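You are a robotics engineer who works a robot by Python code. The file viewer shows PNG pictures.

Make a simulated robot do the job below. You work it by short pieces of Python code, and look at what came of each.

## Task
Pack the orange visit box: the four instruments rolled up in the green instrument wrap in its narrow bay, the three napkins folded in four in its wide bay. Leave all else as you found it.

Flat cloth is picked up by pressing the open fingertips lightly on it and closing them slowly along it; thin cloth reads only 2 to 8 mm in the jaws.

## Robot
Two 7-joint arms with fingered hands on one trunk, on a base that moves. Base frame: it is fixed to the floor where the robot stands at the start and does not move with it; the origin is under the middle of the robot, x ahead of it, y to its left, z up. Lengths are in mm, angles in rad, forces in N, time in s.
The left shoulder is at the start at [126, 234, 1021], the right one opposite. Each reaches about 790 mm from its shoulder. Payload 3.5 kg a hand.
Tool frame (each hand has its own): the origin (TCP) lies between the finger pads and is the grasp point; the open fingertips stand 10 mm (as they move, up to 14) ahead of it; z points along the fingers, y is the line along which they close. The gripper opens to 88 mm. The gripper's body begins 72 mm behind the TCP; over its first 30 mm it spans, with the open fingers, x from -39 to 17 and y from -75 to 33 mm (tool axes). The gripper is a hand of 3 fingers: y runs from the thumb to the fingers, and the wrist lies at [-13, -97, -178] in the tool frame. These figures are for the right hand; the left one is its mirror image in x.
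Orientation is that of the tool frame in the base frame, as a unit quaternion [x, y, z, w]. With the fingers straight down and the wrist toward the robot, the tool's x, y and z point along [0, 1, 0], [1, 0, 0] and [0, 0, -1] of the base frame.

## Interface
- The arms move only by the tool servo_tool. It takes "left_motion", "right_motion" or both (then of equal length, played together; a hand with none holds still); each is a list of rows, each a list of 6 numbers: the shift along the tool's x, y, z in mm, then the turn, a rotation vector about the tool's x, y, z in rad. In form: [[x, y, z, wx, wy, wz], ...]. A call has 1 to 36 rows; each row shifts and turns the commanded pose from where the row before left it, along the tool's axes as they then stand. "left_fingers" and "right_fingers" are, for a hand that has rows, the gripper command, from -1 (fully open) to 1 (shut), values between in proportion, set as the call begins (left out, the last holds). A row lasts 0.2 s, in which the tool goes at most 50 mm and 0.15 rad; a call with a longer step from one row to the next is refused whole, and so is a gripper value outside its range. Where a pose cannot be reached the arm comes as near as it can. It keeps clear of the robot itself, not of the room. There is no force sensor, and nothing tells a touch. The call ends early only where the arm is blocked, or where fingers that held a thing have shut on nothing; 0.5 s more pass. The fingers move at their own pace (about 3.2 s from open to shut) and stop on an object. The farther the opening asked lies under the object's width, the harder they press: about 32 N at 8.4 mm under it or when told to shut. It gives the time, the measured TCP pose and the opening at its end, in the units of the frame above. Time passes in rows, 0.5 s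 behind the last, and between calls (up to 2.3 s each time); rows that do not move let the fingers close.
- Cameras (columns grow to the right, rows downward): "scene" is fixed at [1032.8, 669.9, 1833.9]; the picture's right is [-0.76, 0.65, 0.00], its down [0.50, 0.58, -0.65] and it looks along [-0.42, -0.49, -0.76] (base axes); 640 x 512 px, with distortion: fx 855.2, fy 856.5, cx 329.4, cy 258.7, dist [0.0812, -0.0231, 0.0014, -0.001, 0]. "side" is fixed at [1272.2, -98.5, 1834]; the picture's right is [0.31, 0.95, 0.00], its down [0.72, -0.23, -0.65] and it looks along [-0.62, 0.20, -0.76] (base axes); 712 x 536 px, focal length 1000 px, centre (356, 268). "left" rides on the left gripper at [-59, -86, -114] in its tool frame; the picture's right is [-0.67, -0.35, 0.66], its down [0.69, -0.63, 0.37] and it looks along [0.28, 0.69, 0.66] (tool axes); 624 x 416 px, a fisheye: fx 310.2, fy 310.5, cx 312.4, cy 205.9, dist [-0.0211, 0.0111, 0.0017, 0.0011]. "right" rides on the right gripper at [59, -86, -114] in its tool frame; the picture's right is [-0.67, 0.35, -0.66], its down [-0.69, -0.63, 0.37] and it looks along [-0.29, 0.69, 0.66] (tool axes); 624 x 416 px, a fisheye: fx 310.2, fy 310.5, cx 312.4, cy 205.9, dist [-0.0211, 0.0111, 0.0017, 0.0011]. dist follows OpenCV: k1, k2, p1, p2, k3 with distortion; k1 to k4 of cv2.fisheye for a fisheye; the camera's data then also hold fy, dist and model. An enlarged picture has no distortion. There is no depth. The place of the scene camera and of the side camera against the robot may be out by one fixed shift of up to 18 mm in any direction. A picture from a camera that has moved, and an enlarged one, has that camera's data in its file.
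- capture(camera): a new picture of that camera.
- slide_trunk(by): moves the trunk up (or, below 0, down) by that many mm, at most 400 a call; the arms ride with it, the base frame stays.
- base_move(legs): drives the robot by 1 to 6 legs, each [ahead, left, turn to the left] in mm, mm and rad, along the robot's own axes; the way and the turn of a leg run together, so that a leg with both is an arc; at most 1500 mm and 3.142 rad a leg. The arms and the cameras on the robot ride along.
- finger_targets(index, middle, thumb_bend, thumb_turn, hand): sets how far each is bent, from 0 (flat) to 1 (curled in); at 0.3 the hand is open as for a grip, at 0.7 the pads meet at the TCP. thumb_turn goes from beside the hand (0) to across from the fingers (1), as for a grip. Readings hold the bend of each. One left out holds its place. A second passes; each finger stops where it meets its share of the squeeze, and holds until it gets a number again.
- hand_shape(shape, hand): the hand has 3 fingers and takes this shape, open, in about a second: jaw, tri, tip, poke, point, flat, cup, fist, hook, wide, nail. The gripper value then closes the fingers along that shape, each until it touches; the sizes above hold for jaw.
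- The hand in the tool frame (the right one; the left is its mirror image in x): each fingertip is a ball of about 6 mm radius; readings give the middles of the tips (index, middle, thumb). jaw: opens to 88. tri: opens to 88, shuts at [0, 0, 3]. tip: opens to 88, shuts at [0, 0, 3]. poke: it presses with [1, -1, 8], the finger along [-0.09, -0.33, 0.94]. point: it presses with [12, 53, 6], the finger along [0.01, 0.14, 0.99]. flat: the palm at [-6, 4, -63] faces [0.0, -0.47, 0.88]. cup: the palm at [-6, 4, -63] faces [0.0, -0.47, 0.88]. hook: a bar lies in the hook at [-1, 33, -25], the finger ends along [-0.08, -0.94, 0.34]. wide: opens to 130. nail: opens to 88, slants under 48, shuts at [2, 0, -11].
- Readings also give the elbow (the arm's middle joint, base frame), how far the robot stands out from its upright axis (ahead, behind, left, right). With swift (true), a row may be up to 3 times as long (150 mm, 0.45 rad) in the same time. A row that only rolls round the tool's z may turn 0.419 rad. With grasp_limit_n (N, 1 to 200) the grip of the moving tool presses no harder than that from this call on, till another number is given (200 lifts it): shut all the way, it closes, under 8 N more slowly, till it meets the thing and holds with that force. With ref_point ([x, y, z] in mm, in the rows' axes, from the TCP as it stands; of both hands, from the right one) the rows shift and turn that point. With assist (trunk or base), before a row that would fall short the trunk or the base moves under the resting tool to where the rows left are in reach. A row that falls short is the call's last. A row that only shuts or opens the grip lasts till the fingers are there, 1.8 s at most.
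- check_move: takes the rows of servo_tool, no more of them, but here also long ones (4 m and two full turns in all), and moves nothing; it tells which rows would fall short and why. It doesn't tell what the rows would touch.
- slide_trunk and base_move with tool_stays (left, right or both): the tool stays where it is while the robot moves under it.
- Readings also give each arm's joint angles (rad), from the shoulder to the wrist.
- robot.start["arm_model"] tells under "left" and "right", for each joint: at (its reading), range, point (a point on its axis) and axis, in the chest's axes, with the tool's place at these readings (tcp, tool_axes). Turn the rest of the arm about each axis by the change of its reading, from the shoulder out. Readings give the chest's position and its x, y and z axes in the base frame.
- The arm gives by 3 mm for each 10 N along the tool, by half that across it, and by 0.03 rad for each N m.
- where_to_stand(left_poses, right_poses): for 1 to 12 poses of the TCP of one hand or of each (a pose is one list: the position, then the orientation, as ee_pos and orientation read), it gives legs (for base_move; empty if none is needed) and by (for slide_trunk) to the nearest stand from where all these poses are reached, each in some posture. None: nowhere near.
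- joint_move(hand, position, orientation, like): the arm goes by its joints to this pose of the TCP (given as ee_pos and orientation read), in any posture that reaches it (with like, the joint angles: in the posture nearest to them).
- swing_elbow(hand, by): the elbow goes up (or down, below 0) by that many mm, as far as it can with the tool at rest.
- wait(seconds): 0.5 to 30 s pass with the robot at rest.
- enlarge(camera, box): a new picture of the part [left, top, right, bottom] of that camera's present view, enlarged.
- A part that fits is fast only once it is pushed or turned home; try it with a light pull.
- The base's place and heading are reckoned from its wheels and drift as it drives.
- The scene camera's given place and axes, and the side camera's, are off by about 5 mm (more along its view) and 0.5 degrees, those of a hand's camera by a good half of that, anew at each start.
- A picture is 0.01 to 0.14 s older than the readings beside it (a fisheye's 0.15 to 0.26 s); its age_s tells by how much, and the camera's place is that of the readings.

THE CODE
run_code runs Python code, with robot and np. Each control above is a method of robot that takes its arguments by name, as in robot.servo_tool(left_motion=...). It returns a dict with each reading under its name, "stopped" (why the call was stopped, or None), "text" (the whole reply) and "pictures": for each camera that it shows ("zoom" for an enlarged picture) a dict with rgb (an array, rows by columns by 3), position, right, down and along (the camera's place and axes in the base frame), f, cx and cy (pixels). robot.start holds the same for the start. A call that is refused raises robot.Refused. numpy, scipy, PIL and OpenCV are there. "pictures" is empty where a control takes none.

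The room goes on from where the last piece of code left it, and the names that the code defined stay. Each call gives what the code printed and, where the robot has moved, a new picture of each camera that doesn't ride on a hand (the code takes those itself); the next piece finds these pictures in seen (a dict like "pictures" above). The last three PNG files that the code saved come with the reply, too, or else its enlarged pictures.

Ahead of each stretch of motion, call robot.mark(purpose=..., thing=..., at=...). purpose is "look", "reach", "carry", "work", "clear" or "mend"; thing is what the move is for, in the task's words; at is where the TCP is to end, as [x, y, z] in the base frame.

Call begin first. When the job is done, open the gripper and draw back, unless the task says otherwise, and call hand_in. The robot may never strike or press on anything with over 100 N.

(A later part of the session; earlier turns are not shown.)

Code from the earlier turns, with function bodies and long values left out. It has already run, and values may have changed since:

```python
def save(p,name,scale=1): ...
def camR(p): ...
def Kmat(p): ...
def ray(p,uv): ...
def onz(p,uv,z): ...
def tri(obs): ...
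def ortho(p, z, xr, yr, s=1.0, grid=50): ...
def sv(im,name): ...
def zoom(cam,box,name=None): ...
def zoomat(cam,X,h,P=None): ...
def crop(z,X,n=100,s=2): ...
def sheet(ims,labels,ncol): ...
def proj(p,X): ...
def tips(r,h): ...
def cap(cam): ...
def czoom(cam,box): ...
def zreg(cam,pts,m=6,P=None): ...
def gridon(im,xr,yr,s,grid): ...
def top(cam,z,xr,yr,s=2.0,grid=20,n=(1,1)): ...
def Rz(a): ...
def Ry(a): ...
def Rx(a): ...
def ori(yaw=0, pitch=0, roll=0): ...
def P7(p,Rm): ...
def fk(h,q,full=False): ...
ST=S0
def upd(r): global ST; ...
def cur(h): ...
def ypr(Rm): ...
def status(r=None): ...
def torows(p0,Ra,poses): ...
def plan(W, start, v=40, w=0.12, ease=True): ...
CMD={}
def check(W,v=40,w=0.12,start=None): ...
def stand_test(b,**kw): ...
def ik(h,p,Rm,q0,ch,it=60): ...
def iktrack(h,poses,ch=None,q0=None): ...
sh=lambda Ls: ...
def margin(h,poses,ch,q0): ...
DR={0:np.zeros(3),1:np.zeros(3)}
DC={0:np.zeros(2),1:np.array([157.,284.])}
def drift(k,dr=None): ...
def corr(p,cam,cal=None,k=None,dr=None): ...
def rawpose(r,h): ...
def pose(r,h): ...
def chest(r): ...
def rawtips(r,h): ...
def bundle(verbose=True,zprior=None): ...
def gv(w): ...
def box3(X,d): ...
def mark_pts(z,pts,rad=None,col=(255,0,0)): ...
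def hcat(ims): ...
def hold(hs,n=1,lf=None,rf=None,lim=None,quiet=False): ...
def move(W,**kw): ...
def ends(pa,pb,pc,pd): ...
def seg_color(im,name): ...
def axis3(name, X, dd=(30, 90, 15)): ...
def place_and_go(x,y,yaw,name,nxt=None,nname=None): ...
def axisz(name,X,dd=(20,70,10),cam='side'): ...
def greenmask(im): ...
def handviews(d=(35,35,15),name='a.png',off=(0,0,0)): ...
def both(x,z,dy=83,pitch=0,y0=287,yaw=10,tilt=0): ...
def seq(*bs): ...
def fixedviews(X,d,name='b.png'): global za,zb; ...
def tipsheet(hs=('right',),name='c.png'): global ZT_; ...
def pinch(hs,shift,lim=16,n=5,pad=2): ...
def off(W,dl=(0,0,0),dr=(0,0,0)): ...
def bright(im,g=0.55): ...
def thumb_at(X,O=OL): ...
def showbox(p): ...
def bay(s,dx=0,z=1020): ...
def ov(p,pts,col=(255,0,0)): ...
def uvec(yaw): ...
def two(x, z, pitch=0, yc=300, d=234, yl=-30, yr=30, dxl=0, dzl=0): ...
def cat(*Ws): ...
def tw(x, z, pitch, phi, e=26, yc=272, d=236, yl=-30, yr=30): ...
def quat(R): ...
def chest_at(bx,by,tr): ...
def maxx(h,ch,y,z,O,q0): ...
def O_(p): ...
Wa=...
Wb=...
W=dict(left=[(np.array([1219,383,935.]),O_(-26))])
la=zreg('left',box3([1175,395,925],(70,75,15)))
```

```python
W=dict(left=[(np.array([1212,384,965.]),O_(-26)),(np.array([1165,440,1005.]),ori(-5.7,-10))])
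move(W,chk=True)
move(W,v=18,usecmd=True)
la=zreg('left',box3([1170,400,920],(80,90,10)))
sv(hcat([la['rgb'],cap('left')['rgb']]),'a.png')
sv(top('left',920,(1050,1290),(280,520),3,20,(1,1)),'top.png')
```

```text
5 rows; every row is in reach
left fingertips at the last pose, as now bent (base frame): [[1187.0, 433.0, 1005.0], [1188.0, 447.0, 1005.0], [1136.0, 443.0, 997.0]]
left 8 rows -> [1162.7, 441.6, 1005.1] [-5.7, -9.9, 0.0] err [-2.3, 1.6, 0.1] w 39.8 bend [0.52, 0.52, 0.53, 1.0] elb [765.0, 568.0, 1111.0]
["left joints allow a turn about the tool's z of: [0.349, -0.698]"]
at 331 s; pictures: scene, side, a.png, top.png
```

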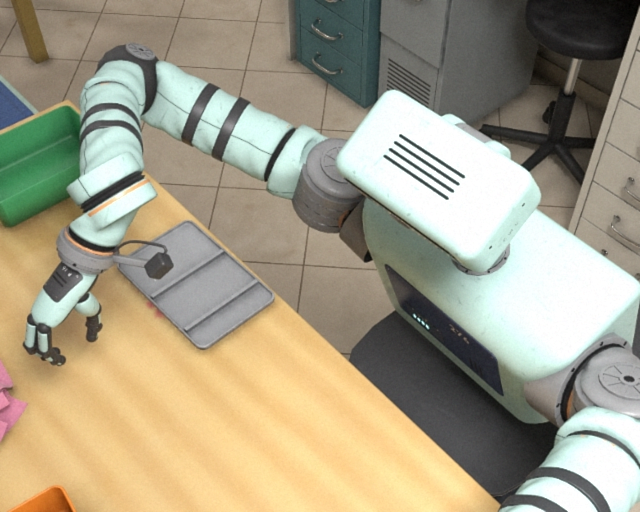

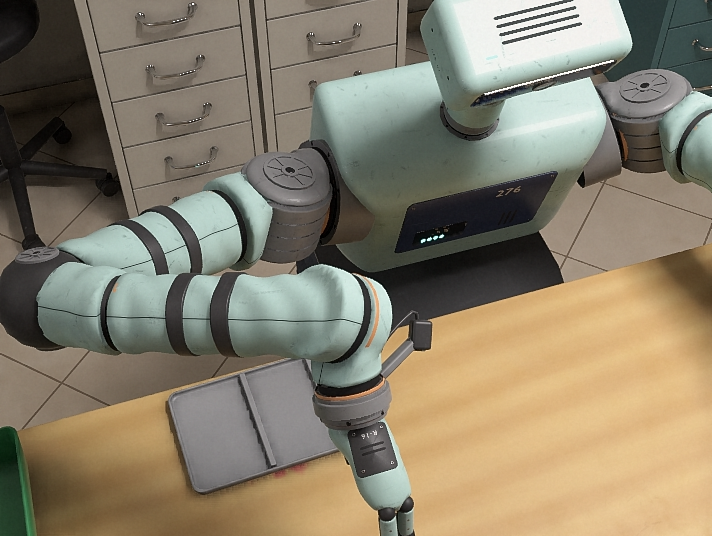

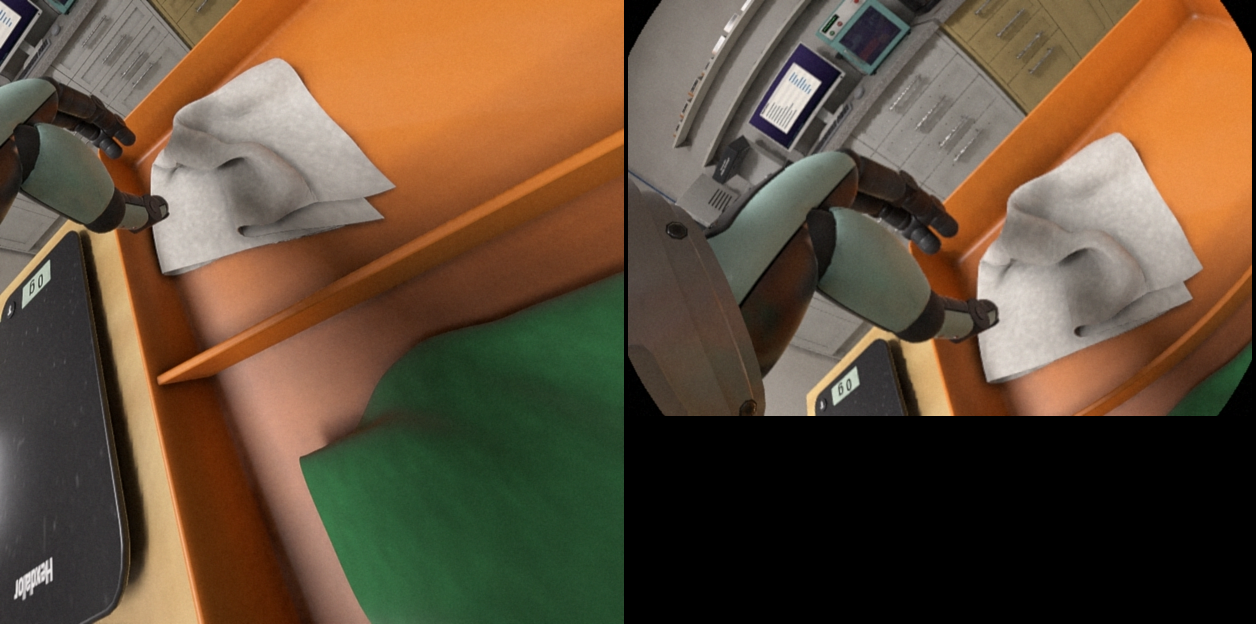

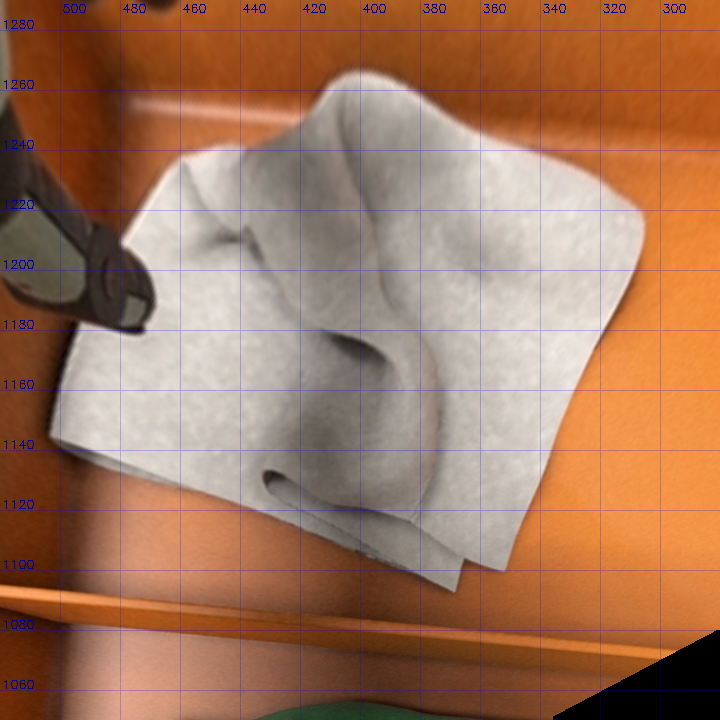

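```python
robot.mark(purpose='mend',thing='white napkin, flipped flap',at=[1156,463,935])
O=ori(-5.7,-6)
W=dict(left=[(np.array([1147,365,975.]),O),(np.array([1146,352,934.]),O)])
W2=dict(left=[(np.array([1148,385,934.]),O),(np.array([1152,425,939.]),O),(np.array([1156,463,936.]),O)])
move(cat(W,W2),chk=True)
```

```text
7 rows; every row is in reach
left fingertips at the last pose, as now bent (base frame): [[1179.0, 455.0, 936.0], [1180.0, 469.0, 936.0], [1127.0, 464.0, 930.0]]
at 331 s; pictures: scene, side
```

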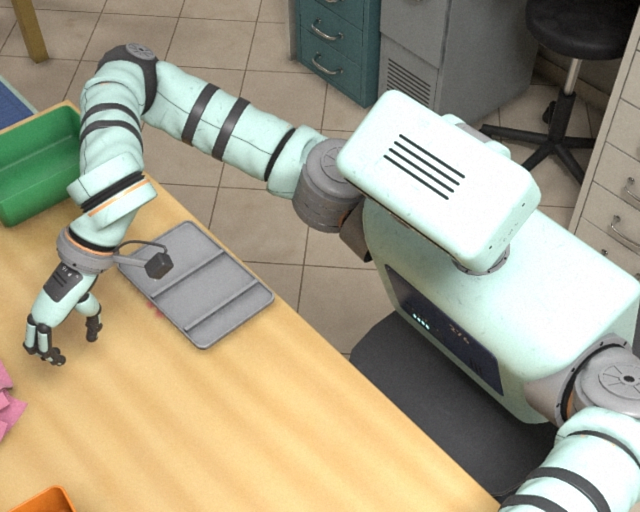

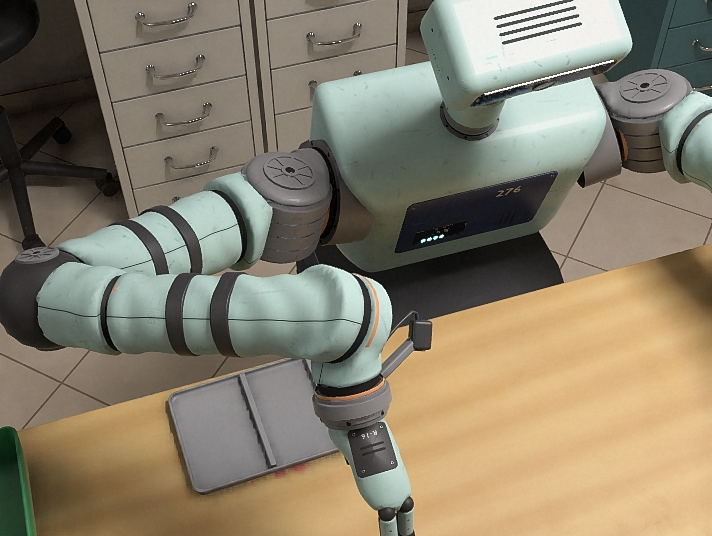

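```python
move(W,v=[22,12],lf=gv(24))
la=zreg('left',box3([1150,385,925],(50,50,10)))
sv(hcat([ov(la,tips(ST,'left')),cap('left')['rgb']]),'a.png')
```

```text
left 9 rows -> [1147.3, 350.2, 933.9] [-5.7, -6.3, 0.2] err [1.3, -1.8, -0.1] w 24.1 bend [0.59, 0.6, 0.59, 1.0] elb [776.0, 520.0, 1087.0]
["left joints allow a turn about the tool's z of: [0.524, -0.524]"]
at 334 s; pictures: scene, side, a.png
```

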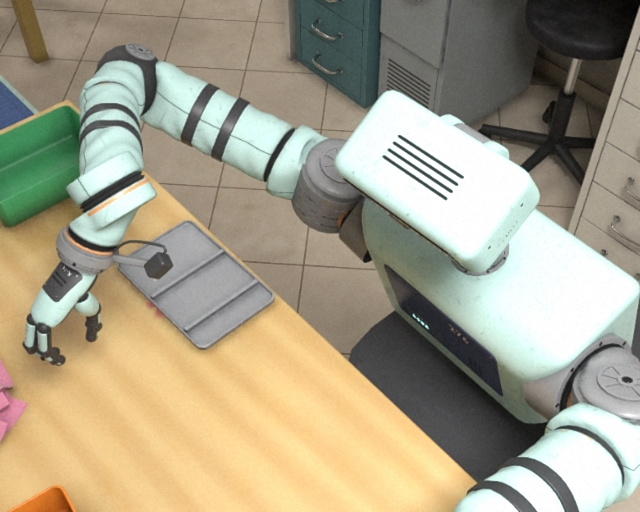

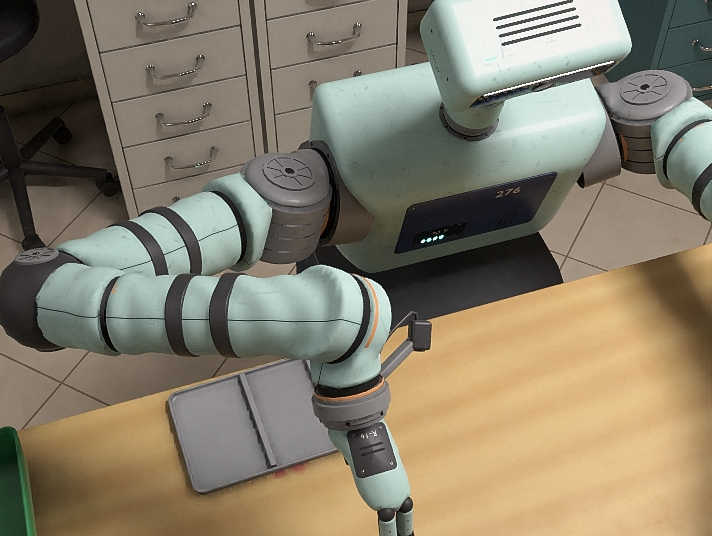

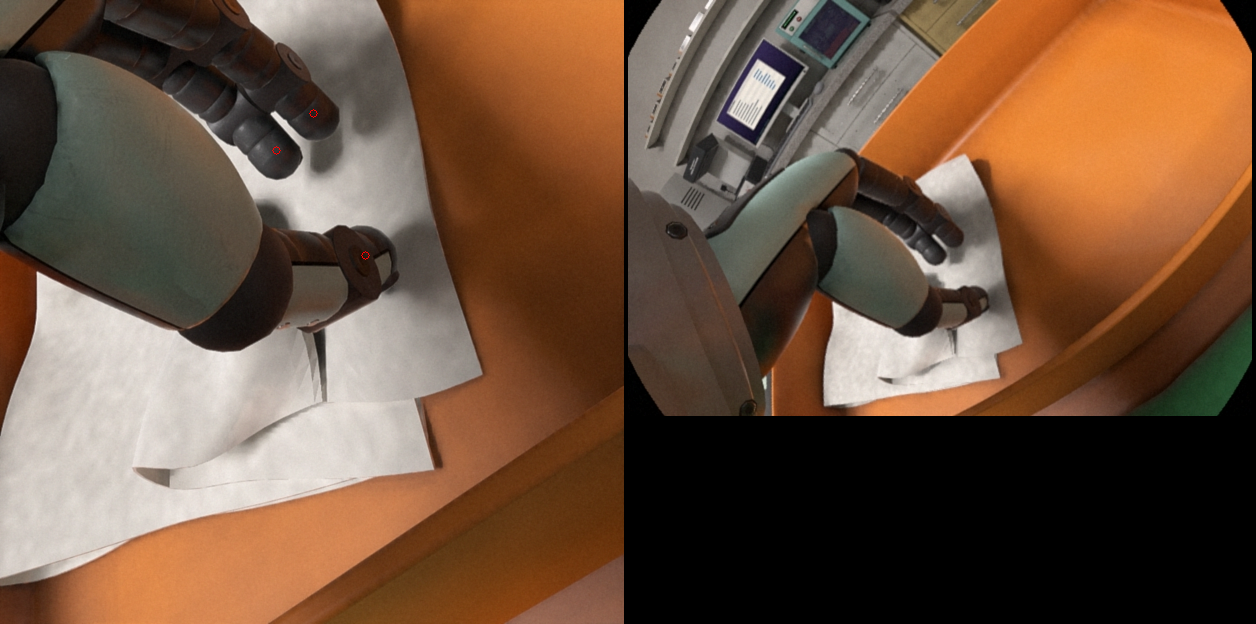

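```python
W2=dict(left=[(np.array([1146,360,930.]),O),(np.array([1148,385,931.]),O),(np.array([1152,425,939.]),O),(np.array([1156,463,937.]),O)])
move(W2,v=10)
la=zreg('left',box3([1160,430,925],(60,70,10)))
sv(hcat([ov(la,tips(ST,'left')),cap('left')['rgb']]),'a.png')
sv(top('left',920,(1050,1290),(280,520),3,20,(2,2)),'top.png')
```

```text
left 13 rows -> [1156.0, 464.4, 936.3] [-5.6, -6.0, -0.4] err [0.0, 1.4, -0.7] w 24.1 bend [0.59, 0.59, 0.59, 1.0] elb [766.0, 593.0, 1081.0]
["left joints allow a turn about the tool's z of: [0.524, -0.873]"]
at 337 s; pictures: scene, side, a.png, top.png
```

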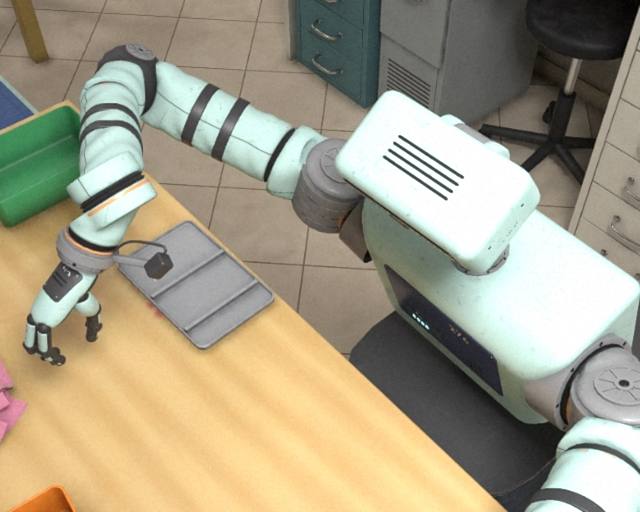

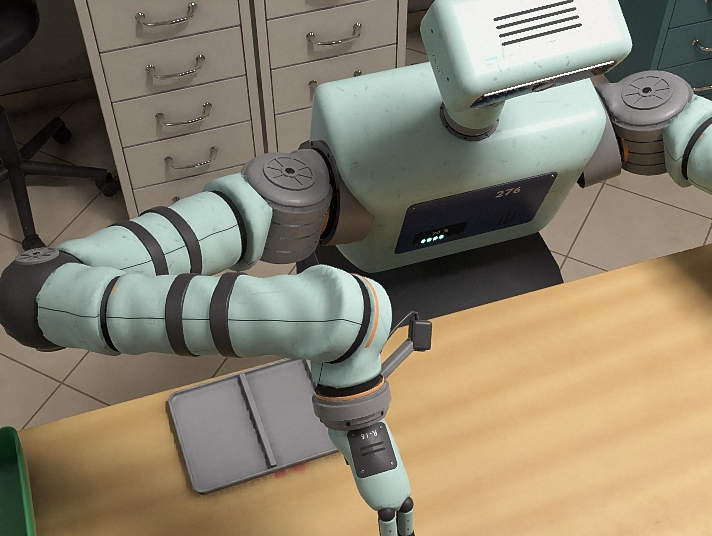

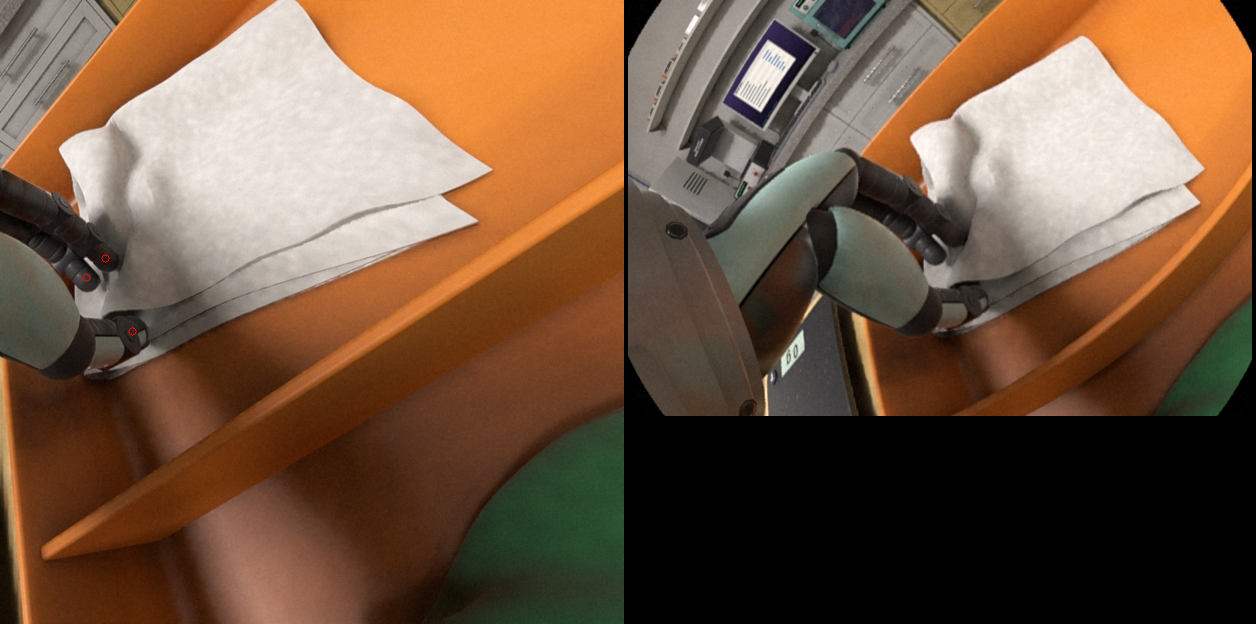

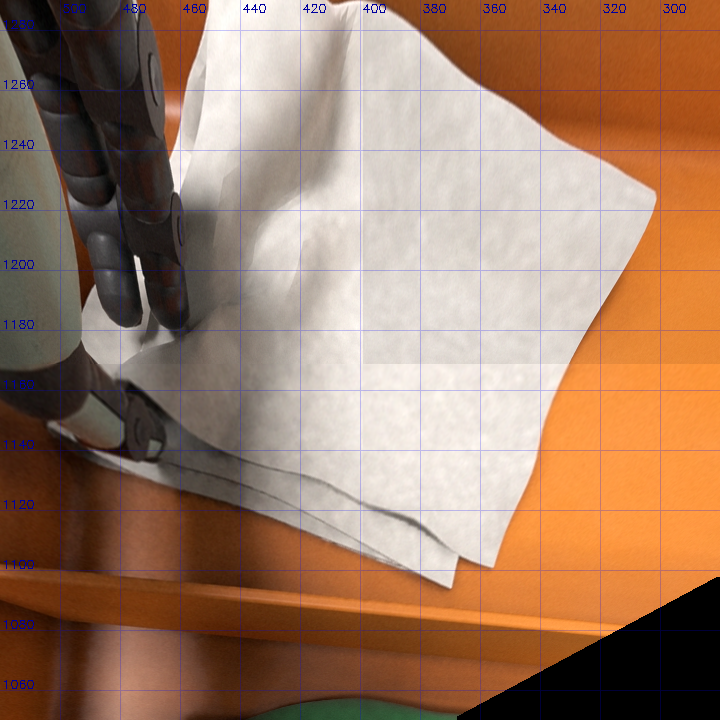

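```python
robot.mark(purpose='clear',thing='white napkin',at=[1150,455,1020])
move(dict(left=[(np.array([1155,463,975.]),O),(np.array([1150,458,1020.]),O)]),v=18)
la=zreg('left',box3([1175,410,925],(75,90,15)))
sv(hcat([la['rgb'],cap('left')['rgb']]),'a.png')
sv(top('left',920,(1050,1290),(280,520),3,20,(2,2)),'top.png')
```

```text
left 6 rows -> [1150.1, 457.2, 1020.4] [-5.7, -5.5, -0.0] err [0.1, -0.8, 0.4] w 24.1 bend [0.59, 0.59, 0.59, 1.0] elb [763.0, 566.0, 1121.0]
["left joints allow a turn about the tool's z of: [0.349, -0.698]"]
at 339 s; pictures: scene, side, a.png, top.png
```

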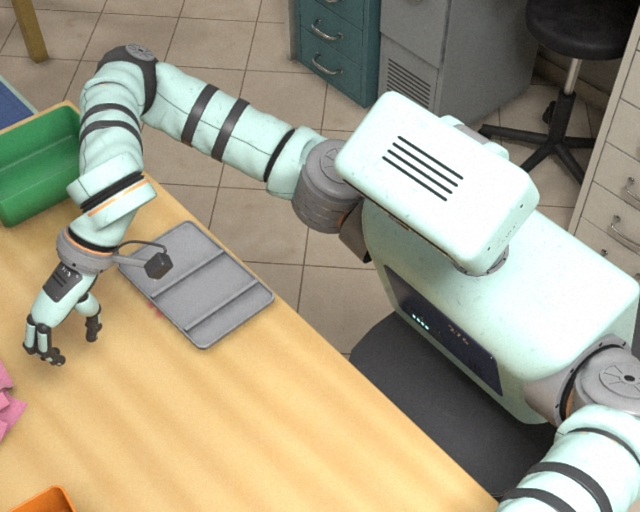

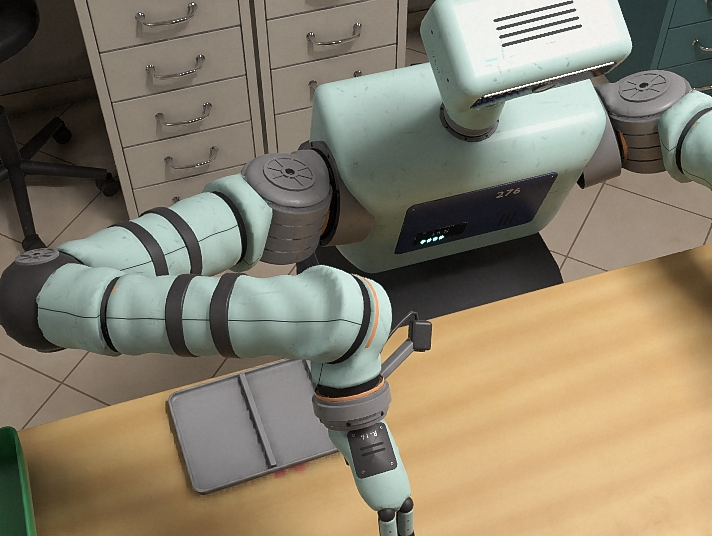

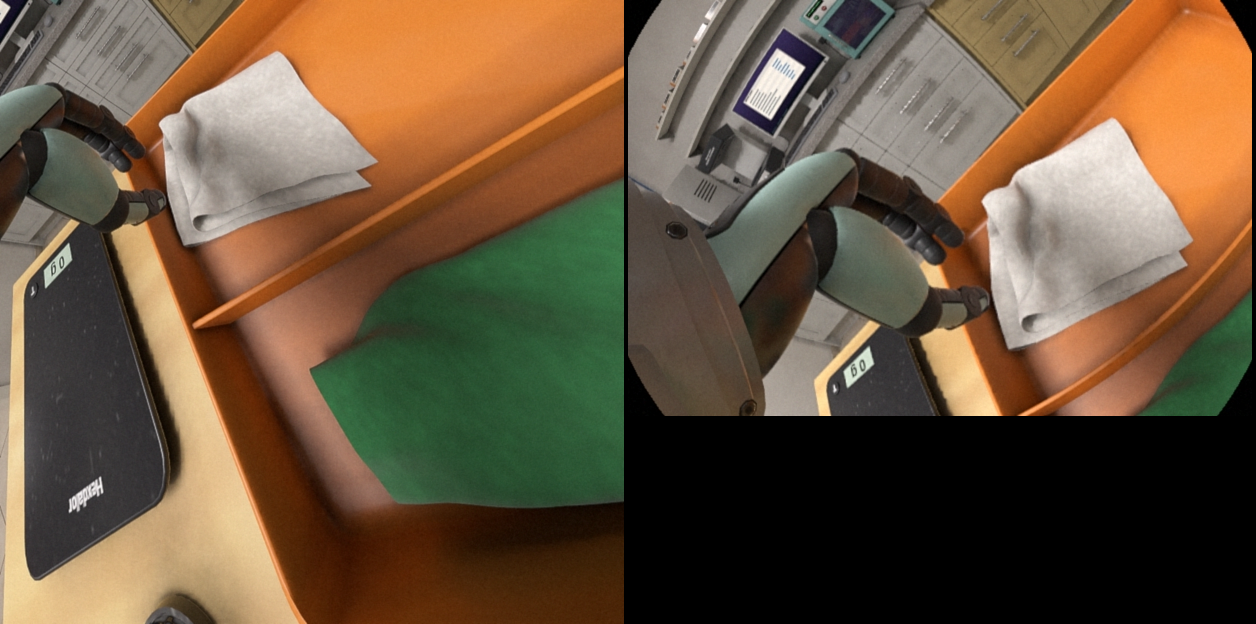

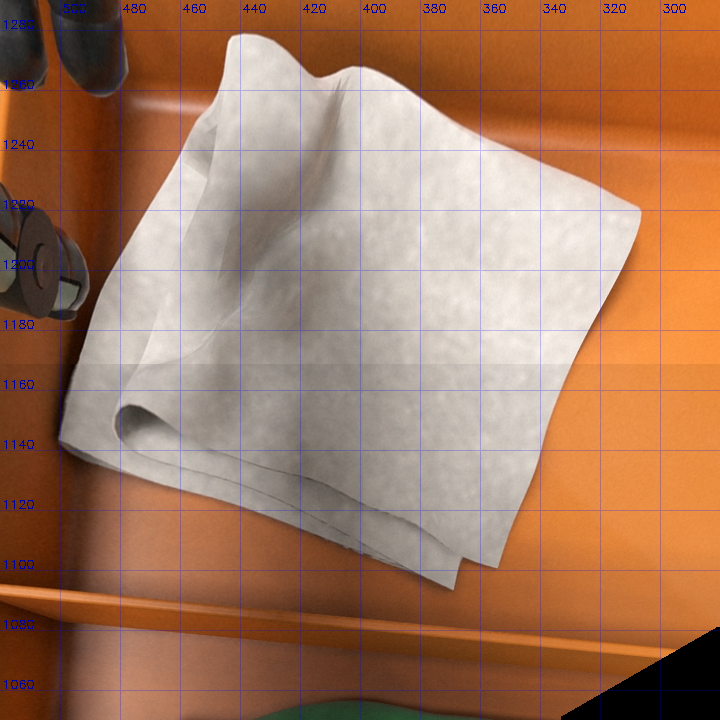

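```python
robot.mark(purpose='mend',thing='white napkin, corner on the wall',at=[1143,440,925])
O=ori(-5.7,-10)
W=dict(left=[(np.array([1168,447,950.]),O),(np.array([1169,446,925.]),O)])
W2=dict(left=[(np.array([1143,441,925.]),O)])
move(cat(W,W2),chk=True)
move(W,v=[22,7],lf=gv(8))
```

```text
5 rows; every row is in reach
left fingertips at the last pose, as now bent (base frame): [[1157.0, 435.0, 925.0], [1158.0, 449.0, 925.0], [1121.0, 444.0, 919.0]]
left 8 rows -> [1168.8, 446.5, 927.2] [-5.6, -10.3, -0.1] err [-0.2, 0.5, 2.2] w 8.8 bend [0.67, 0.67, 0.66, 1.0] elb [770.0, 583.0, 1075.0]
["left joints allow a turn about the tool's z of: [0.524, -0.698]"]
at 341 s; pictures: scene, side
```

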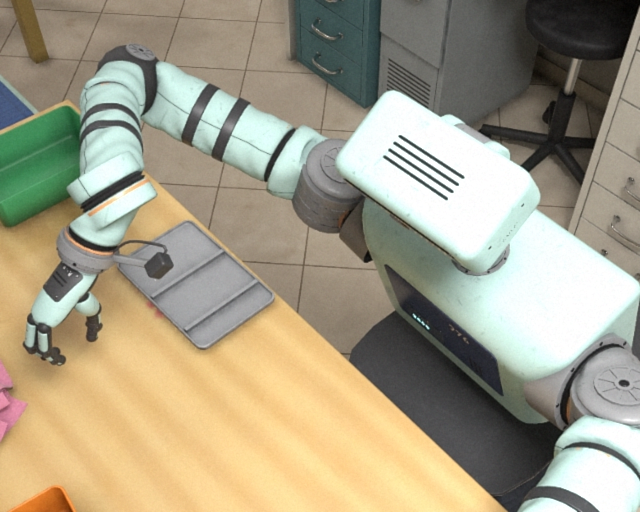

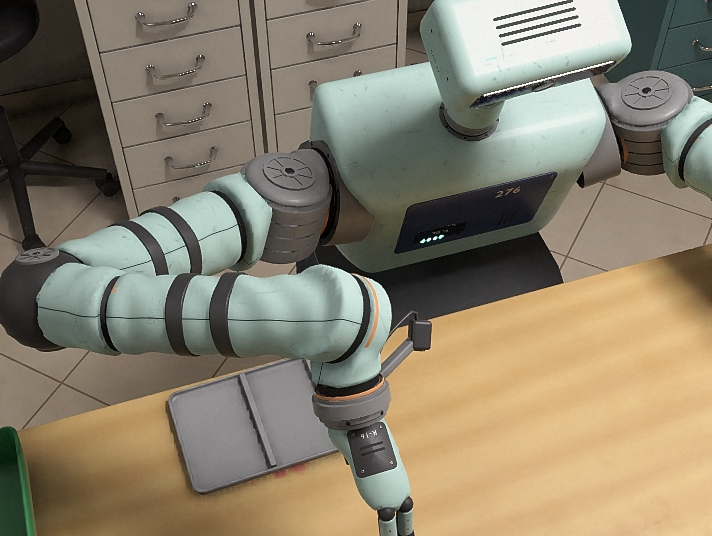

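```python
move(dict(left=[(np.array([1144,441,926.]),ori(-3,-8))]),v=7,usecmd=True)
robot.mark(purpose='clear',thing='white napkin',at=[1140,440,1020])
move(dict(left=[(np.array([1145,441,960.]),ori(-3,-7)),(np.array([1140,448,1020.]),ori(-5.7,-6))]),v=18,usecmd=True)
la=zreg('left',box3([1170,410,925],(75,90,15)))
sv(hcat([la['rgb'],cap('left')['rgb']]),'a.png')
sv(top('left',920,(1050,1290),(280,520),3,20,(2,2)),'top.png')
```

```text
left 5 rows -> [1143.9, 441.4, 928.2] [-3.1, -8.4, -0.0] err [-0.1, 0.4, 2.2] w 6.8 bend [0.66, 0.67, 0.67, 1.0] elb [762.0, 600.0, 1091.0]
["left joints allow a turn about the tool's z of: [0.873, -0.873]"]
left 7 rows -> [1139.0, 447.5, 1019.8] [-5.7, -6.1, 0.2] err [-1.0, -0.5, -0.2] w 8.2 bend [0.67, 0.67, 0.66, 1.0] elb [759.0, 582.0, 1124.0]
["left joints allow a turn about the tool's z of: [0.524, -0.698]"]
at 344 s; pictures: scene, side, a.png, top.png
```

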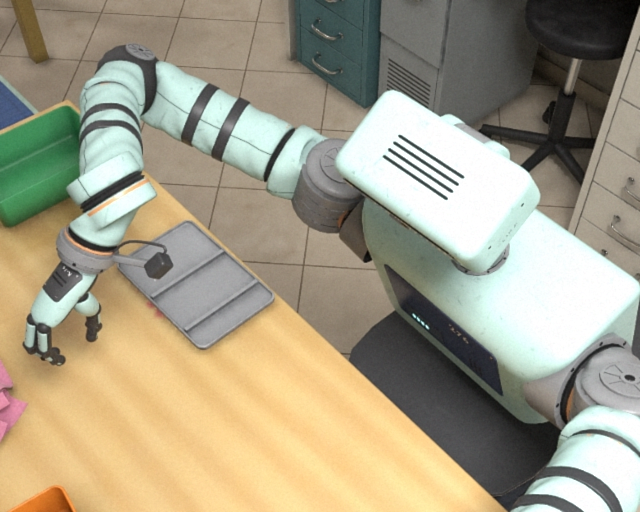

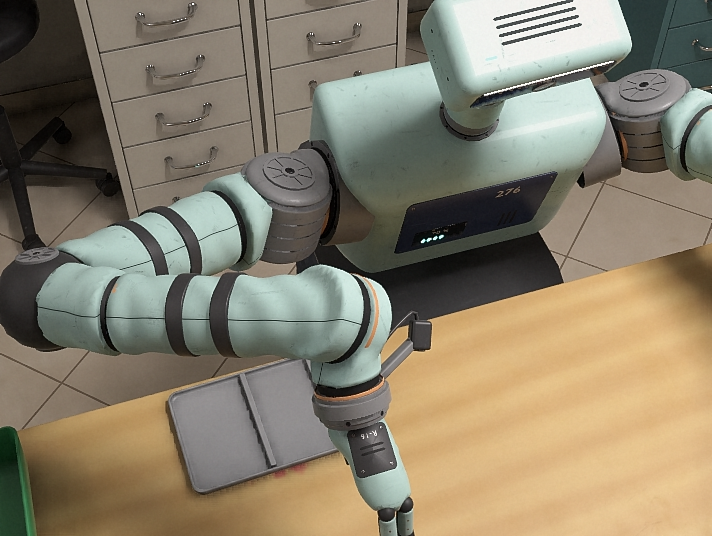

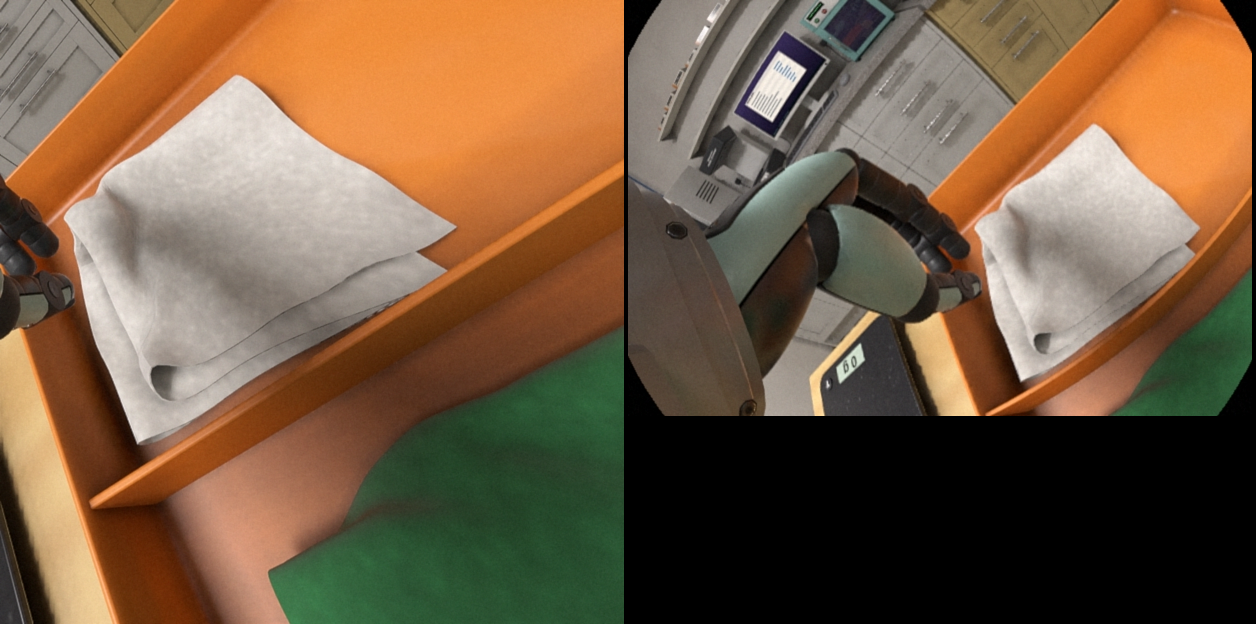

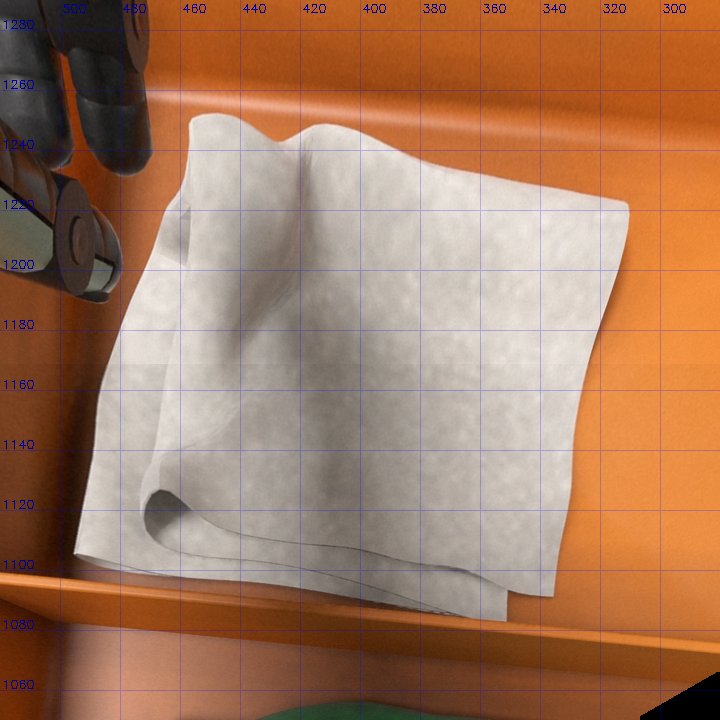

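```python
robot.mark(purpose='reach',thing='pink napkin',at=[958,-12,920])
W=dict(left=[(np.array([1020,340,1035.]),ori(-20,-3)),(np.array([900,230,1015.]),ori(-38,0))])
move(W,chk=True)
```

```text
10 rows; every row is in reach
left fingertips at the last pose, as now bent (base frame): [[902.0, 221.0, 1011.0], [910.0, 232.0, 1011.0], [889.0, 237.0, 1012.0]]
at 344 s; pictures: scene, side
```

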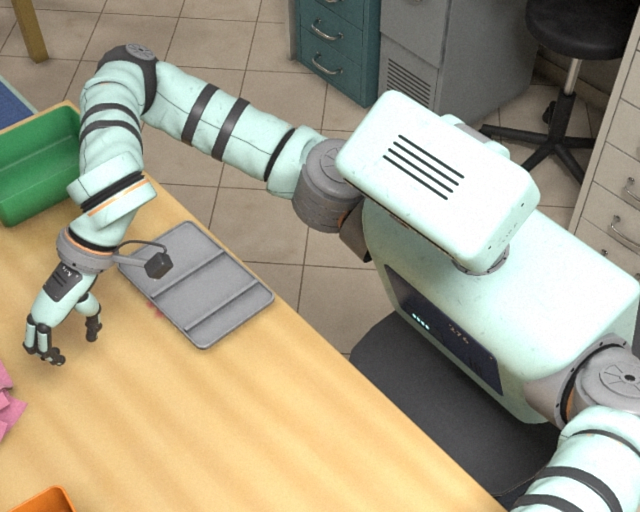

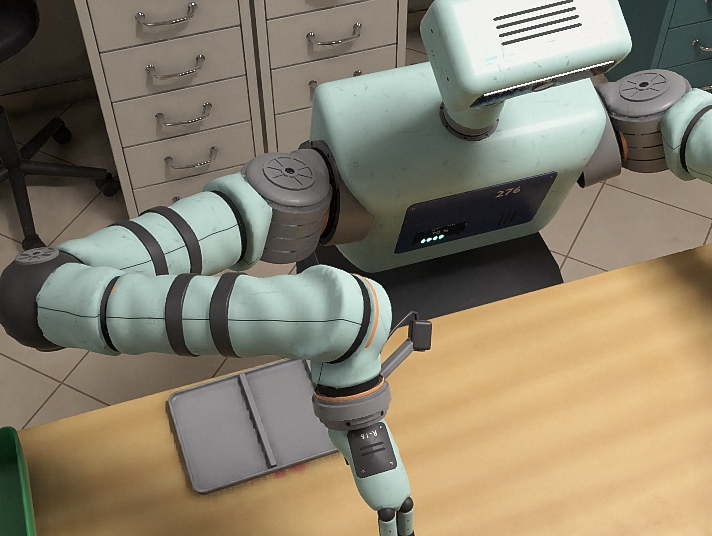

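```python
move(W,v=35,lf=gv(34))
r=robot.base_move(legs=[[0,-80,0]]); print(r['stopped'],r['robot x, y, heading'])
CMD.clear(); KS=5; DC[5]=np.array([355.,200.]); DR[5]=DR[4].copy(); upd(r); status()
X=[985,-35,925]
la=zreg('left',box3(X,(65,80,12))); ra=zreg('right',box3(X,(65,80,12)))
sv(hcat([la['rgb'],ra['rgb']]),'a.png')
t1=top('left',911,(900,1040),(-120,50),4,10,(1,1)); t2=top('right',911,(900,1040),(-120,50),4,10,(1,1)); t3=top('scene',911,(900,1040),(-120,50),4,10,(1,1))
sv(hcat([t1,t2,t3]),'top.png')
```

```text
left 11 rows -> [900.8, 230.3, 1013.9] [-38.0, -0.1, -0.1] err [0.8, 0.3, -1.1] w 32.6 bend [0.55, 0.55, 0.55, 1.0] elb [740.0, 577.0, 1171.0]
["left joints allow a turn about the tool's z of: [1.571, -1.745]"]
None [352.4, 206.4, -0.002]
left [901.5, 150.6, 1014.4] [-38.0, -0.1, -0.1] w 32.6 bend [0.55, 0.55, 0.55, 1.0] elb [740.0, 497.0, 1171.0]
right [876.4, -39.1, 1010.3] [-0.1, 0.1, -0.2] w 27.5 bend [0.56, 0.57, 0.57, 1.0] elb [617.0, -282.0, 1122.0]
t 349.3 stopped None base [352.4, 206.4, -0.002] chest [419.7, 202.4, 1020.5]
at 349 s; pictures: scene, side, a.png
```

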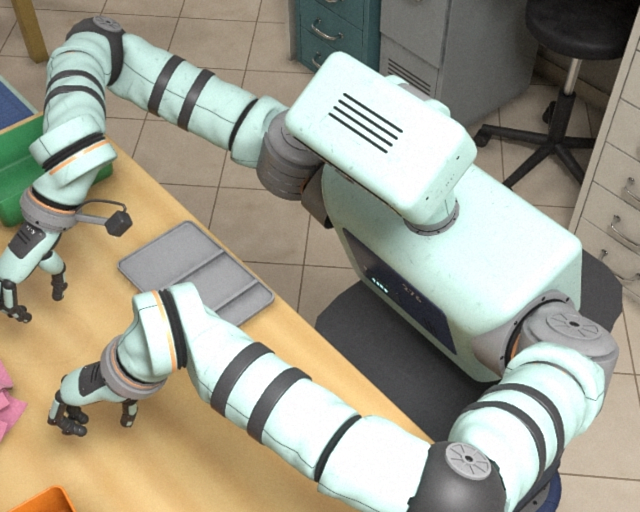

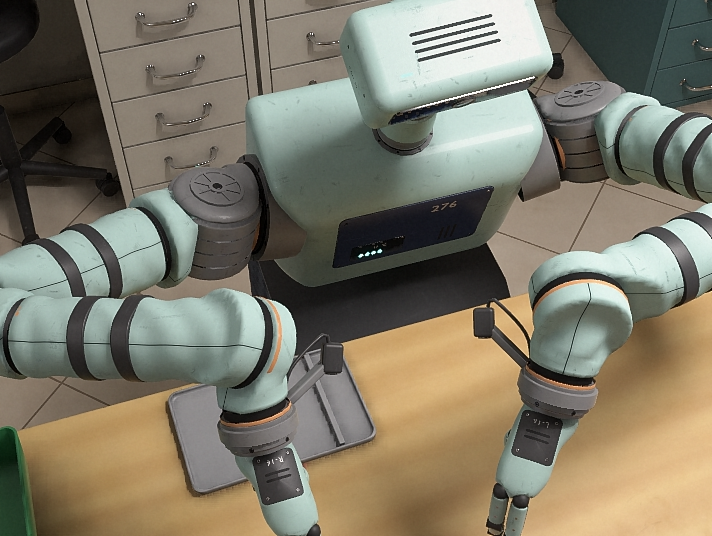

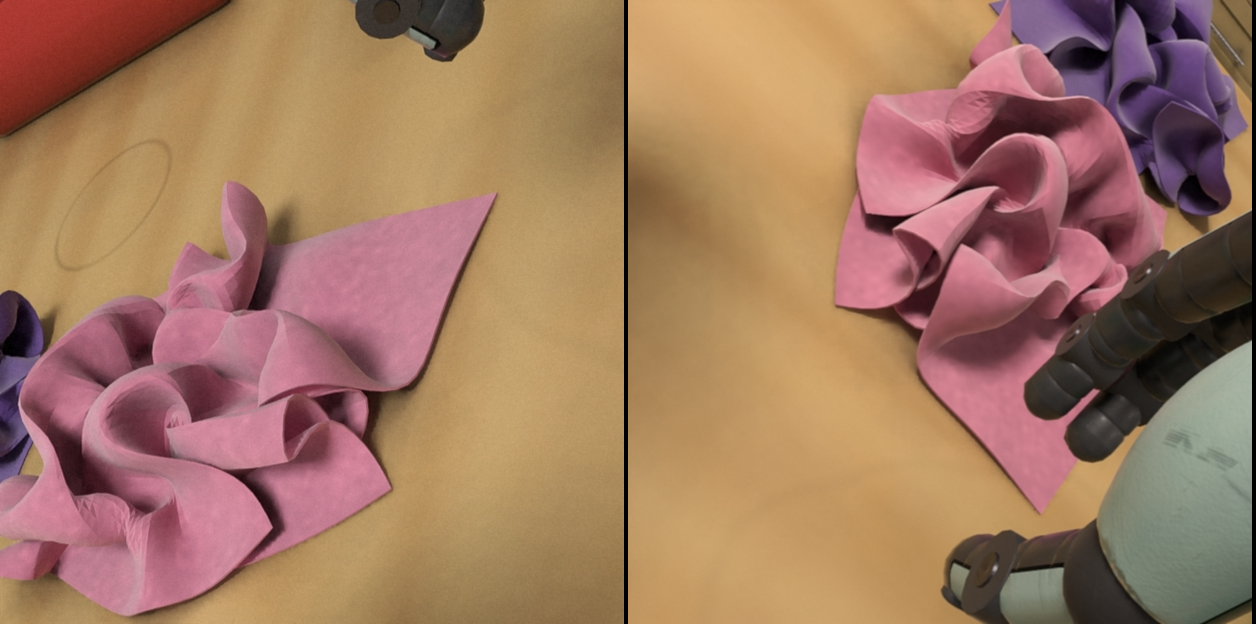

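```python
print(tri([(la,(390,490)),(ra,(836-628,305))]), onz(la,(390,490),911), onz(ra,(836-628,305),911))
print(tri([(la,(497,193)),(ra,(1043-628,513))]), onz(la,(497,193),911), onz(ra,(1043-628,513),911))
print('apex',tri([(la,(272,528)),(ra,(867-628,213))]))
print('wave',tri([(la,(283,460)),(ra,(896-628,232))]))
t1=top('left',911,(900,1040),(-120,50),4,10,(1,1)); t2=top('right',911,(900,1040),(-120,50),4,10,(1,1))
sv(hcat([t1,t2]),'top.png')
X=[960,-15,922]
la=zreg('left',box3(X,(30,40,10))); ra=zreg('right',box3(X,(30,40,10)))
sv(hcat([la['rgb'],ra['rgb']]),'a.png')
```

```text
(array([944.1 ,   7.13, 909.04]), [0.8, 0.8]) [[943.74   8.12 911.  ]] [[941.79   7.29 911.  ]]
(array([936.91, -96.44, 909.2 ]), [0.1, 0.1]) [[935.94 -94.45 911.  ]] [[935.55 -95.45 911.  ]]
apex (array([975.77,  21.41, 916.79]), [0.7, 0.7])
wave (array([963.96,  10.54, 934.43]), [1.3, 1.3])
at 349 s; pictures: top.png, a.png
```

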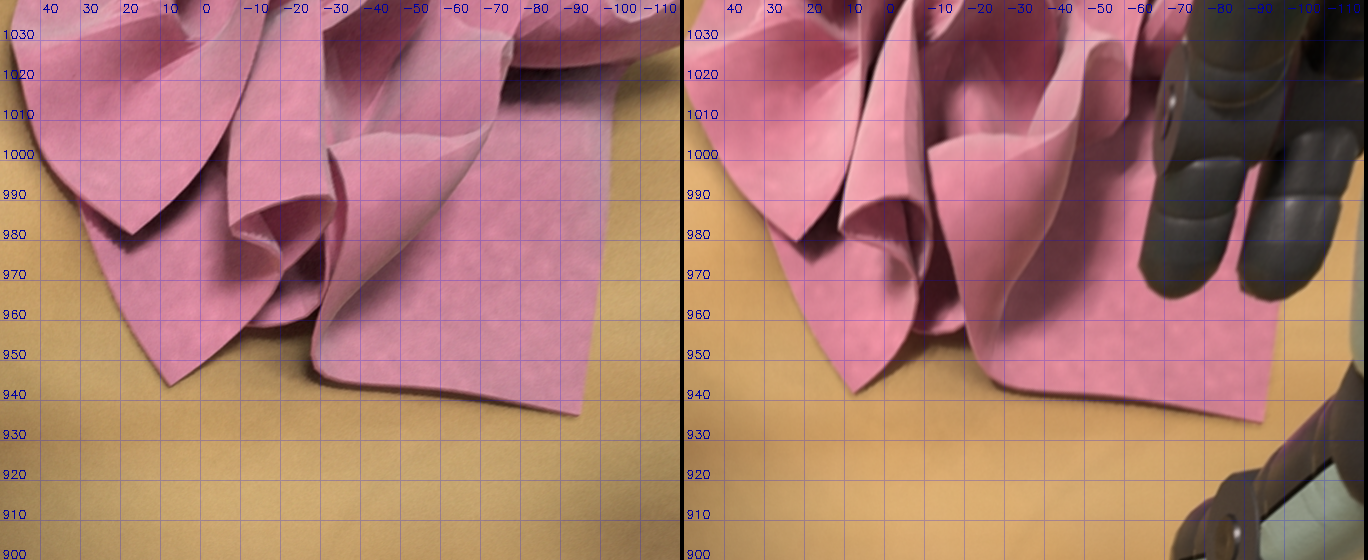

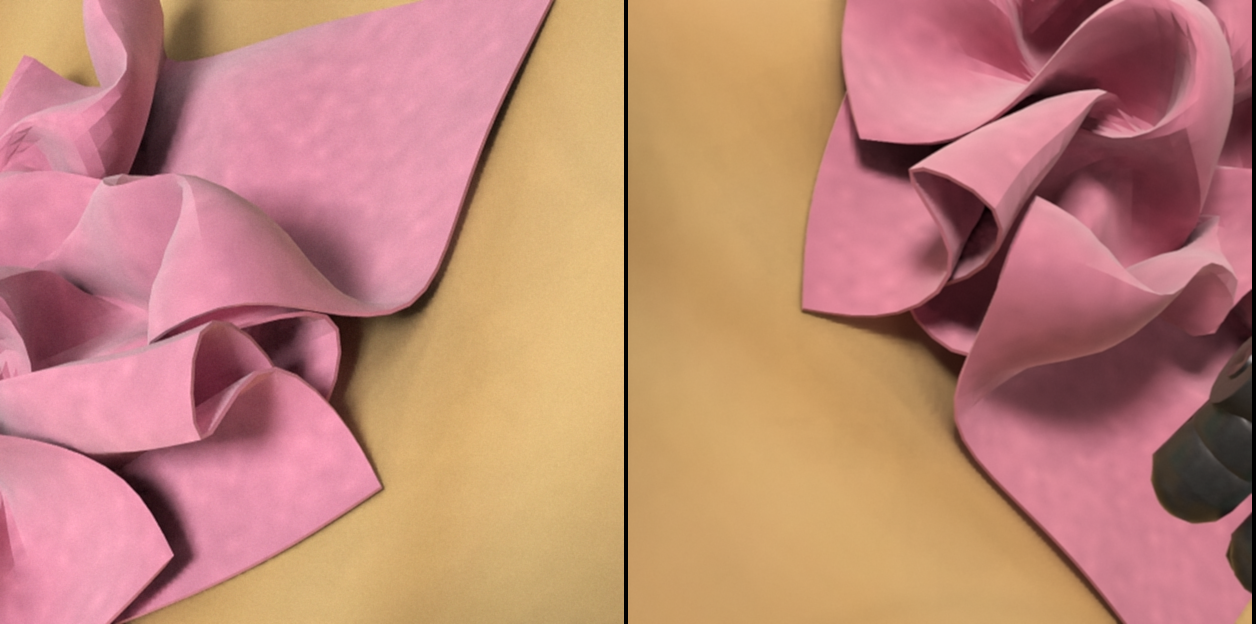

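```python
OL=ori(-28,4); PL=np.array([956,6,920.8])-23*uvec(-28)
for yr in (10,18,25):
    OR=ori(yr,-4.5); PR=np.array([941.5,-90.5,921.3])+22.5*uvec(yr)
    W=dict(left=[(np.array([925,70,985.]),ori(-32,3)),(PL+[0,0,20],OL),(PL,OL),(PL+[-32,30,0],OL)],
           right=[(np.array([915,-115,1000.]),ori(5,-2)),(PR+[-10,-45,50],OR),(PR+[-10,-45,45],OR),(PR,OR)])
    print(yr); move(W,chk=True)
```

```text
10
8 rows; every row is in reach
left fingertips at the last pose, as now bent (base frame): [[917.0, 32.0, 916.0], [924.0, 44.0, 916.0], [879.0, 58.0, 919.0]]
right fingertips at the last pose, as now bent (base frame): [[980.0, -76.0, 919.0], [981.0, -90.0, 919.0], [938.0, -89.0, 917.0]]
18
8 rows; right hand would fall short: row 5 (row 5: joint 7 at its end (1 is at the shoulder); short by 18.0 mm and 0.087 rad; another posture of the arm reaches the last pose; with assist the robot looks for a place from which the rows are in reach)
left fingertips at the last pose, as now bent (base frame): [[917.0, 32.0, 916.0], [924.0, 44.0, 916.0], [879.0, 58.0, 919.0]]
right fingertips at the last pose, as now bent (base frame): [[977.0, -71.0, 919.0], [981.0, -84.0, 919.0], [938.0, -89.0, 917.0]]
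25
9 rows; right hand would fall short: row 5, 6 (row 5: joint 7 at its end (1 is at the shoulder); short by 15.0 mm and 0.087 rad; another posture of the arm reaches the last pose; with assist the robot looks for a place from which the rows are in reach)
left fingertips at the last pose, as now bent (base frame): [[917.0, 32.0, 916.0], [924.0, 44.0, 916.0], [879.0, 58.0, 919.0]]
right fingertips at the last pose, as now bent (base frame): [[975.0, -66.0, 919.0], [980.0, -79.0, 919.0], [938.0, -89.0, 917.0]]
at 349 s; pictures: scene, side
```

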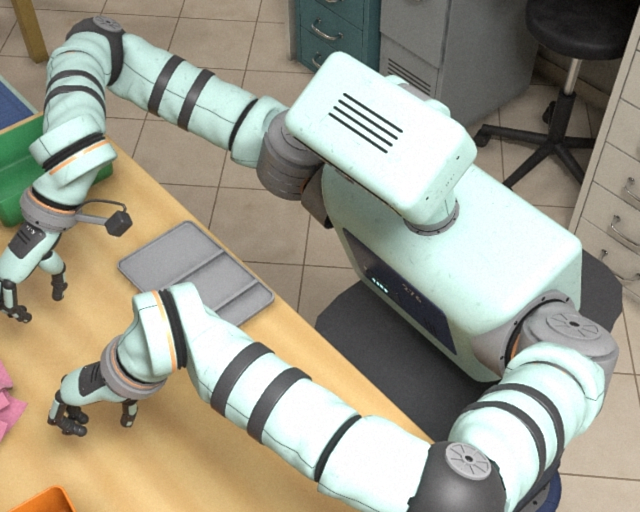

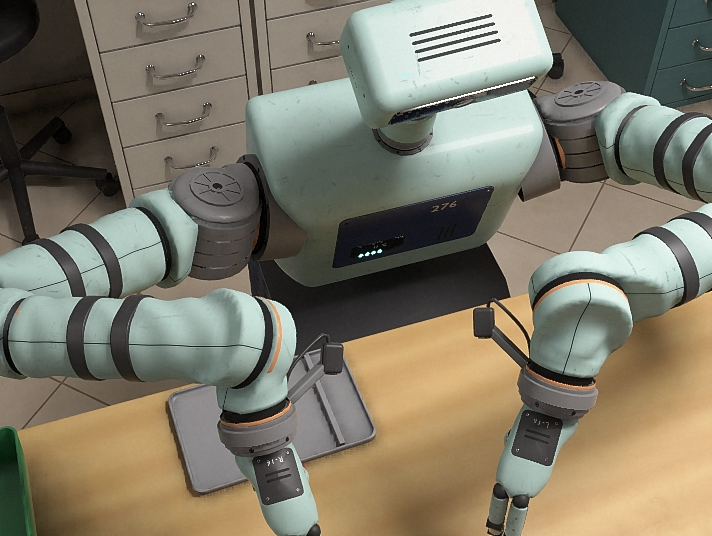

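```python
OR=ori(10,-4.5); PR=np.array([941.5,-86,921.3])+22.5*uvec(10)
W=dict(left=[(np.array([925,60,980.]),ori(-30,3)),(PL+[-3,2,18],OL),(PL,OL)],
       right=[(np.array([915,-115,1000.]),ori(5,-2)),(PR+[-15,-45,52],OR),(PR+[-15,-45,50],OR)])
move(W,v=[28,22,7],rf=gv(33))
robot.mark(purpose='work',thing='pink napkin, near-left corner',at=(PL+[-32,30,0]).tolist())
move(dict(left=[(PL+[-32,30,0],OL)]),v=9,usecmd=True)
X=[945,-15,918]
la=zreg('left',box3([935,20,918],(45,45,8))); ra=zreg('right',box3(X,(50,90,8)))
sv(hcat([la['rgb'],ra['rgb']]),'a.png')
t1=top('left',911,(880,1020),(-120,80),4,10,(1,1)); t2=top('right',911,(880,1020),(-120,80),4,10,(1,1))
sv(hcat([t1,t2]),'top.png')
```

```text
left 10 rows -> [935.6, 16.2, 922.5] [-28.1, 4.0, 0.1] err [-0.1, -0.6, 1.7] w 32.6 bend [0.55, 0.54, 0.55, 1.0] elb [751.0, 337.0, 1118.0]
right 10 rows -> [948.6, -126.5, 971.5] [10.0, -4.6, 0.3] err [-0.1, 0.6, 0.2] w 30.9 bend [0.54, 0.55, 0.56, 1.0] elb [589.0, -302.0, 1099.0]
["left joints allow a turn about the tool's z of: [1.047, -0.175]", "right joints allow a turn about the tool's z of: [5.934, 0.0]"]
left 6 rows -> [904.3, 46.2, 921.9] [-28.1, 3.7, 0.1] err [0.6, -0.6, 1.1] w 34.3 bend [0.54, 0.55, 0.55, 1.0] elb [755.0, 377.0, 1141.0]
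["left joints allow a turn about the tool's z of: [1.571, -0.524]"]
at 354 s; pictures: scene, side, a.png, top.png
```

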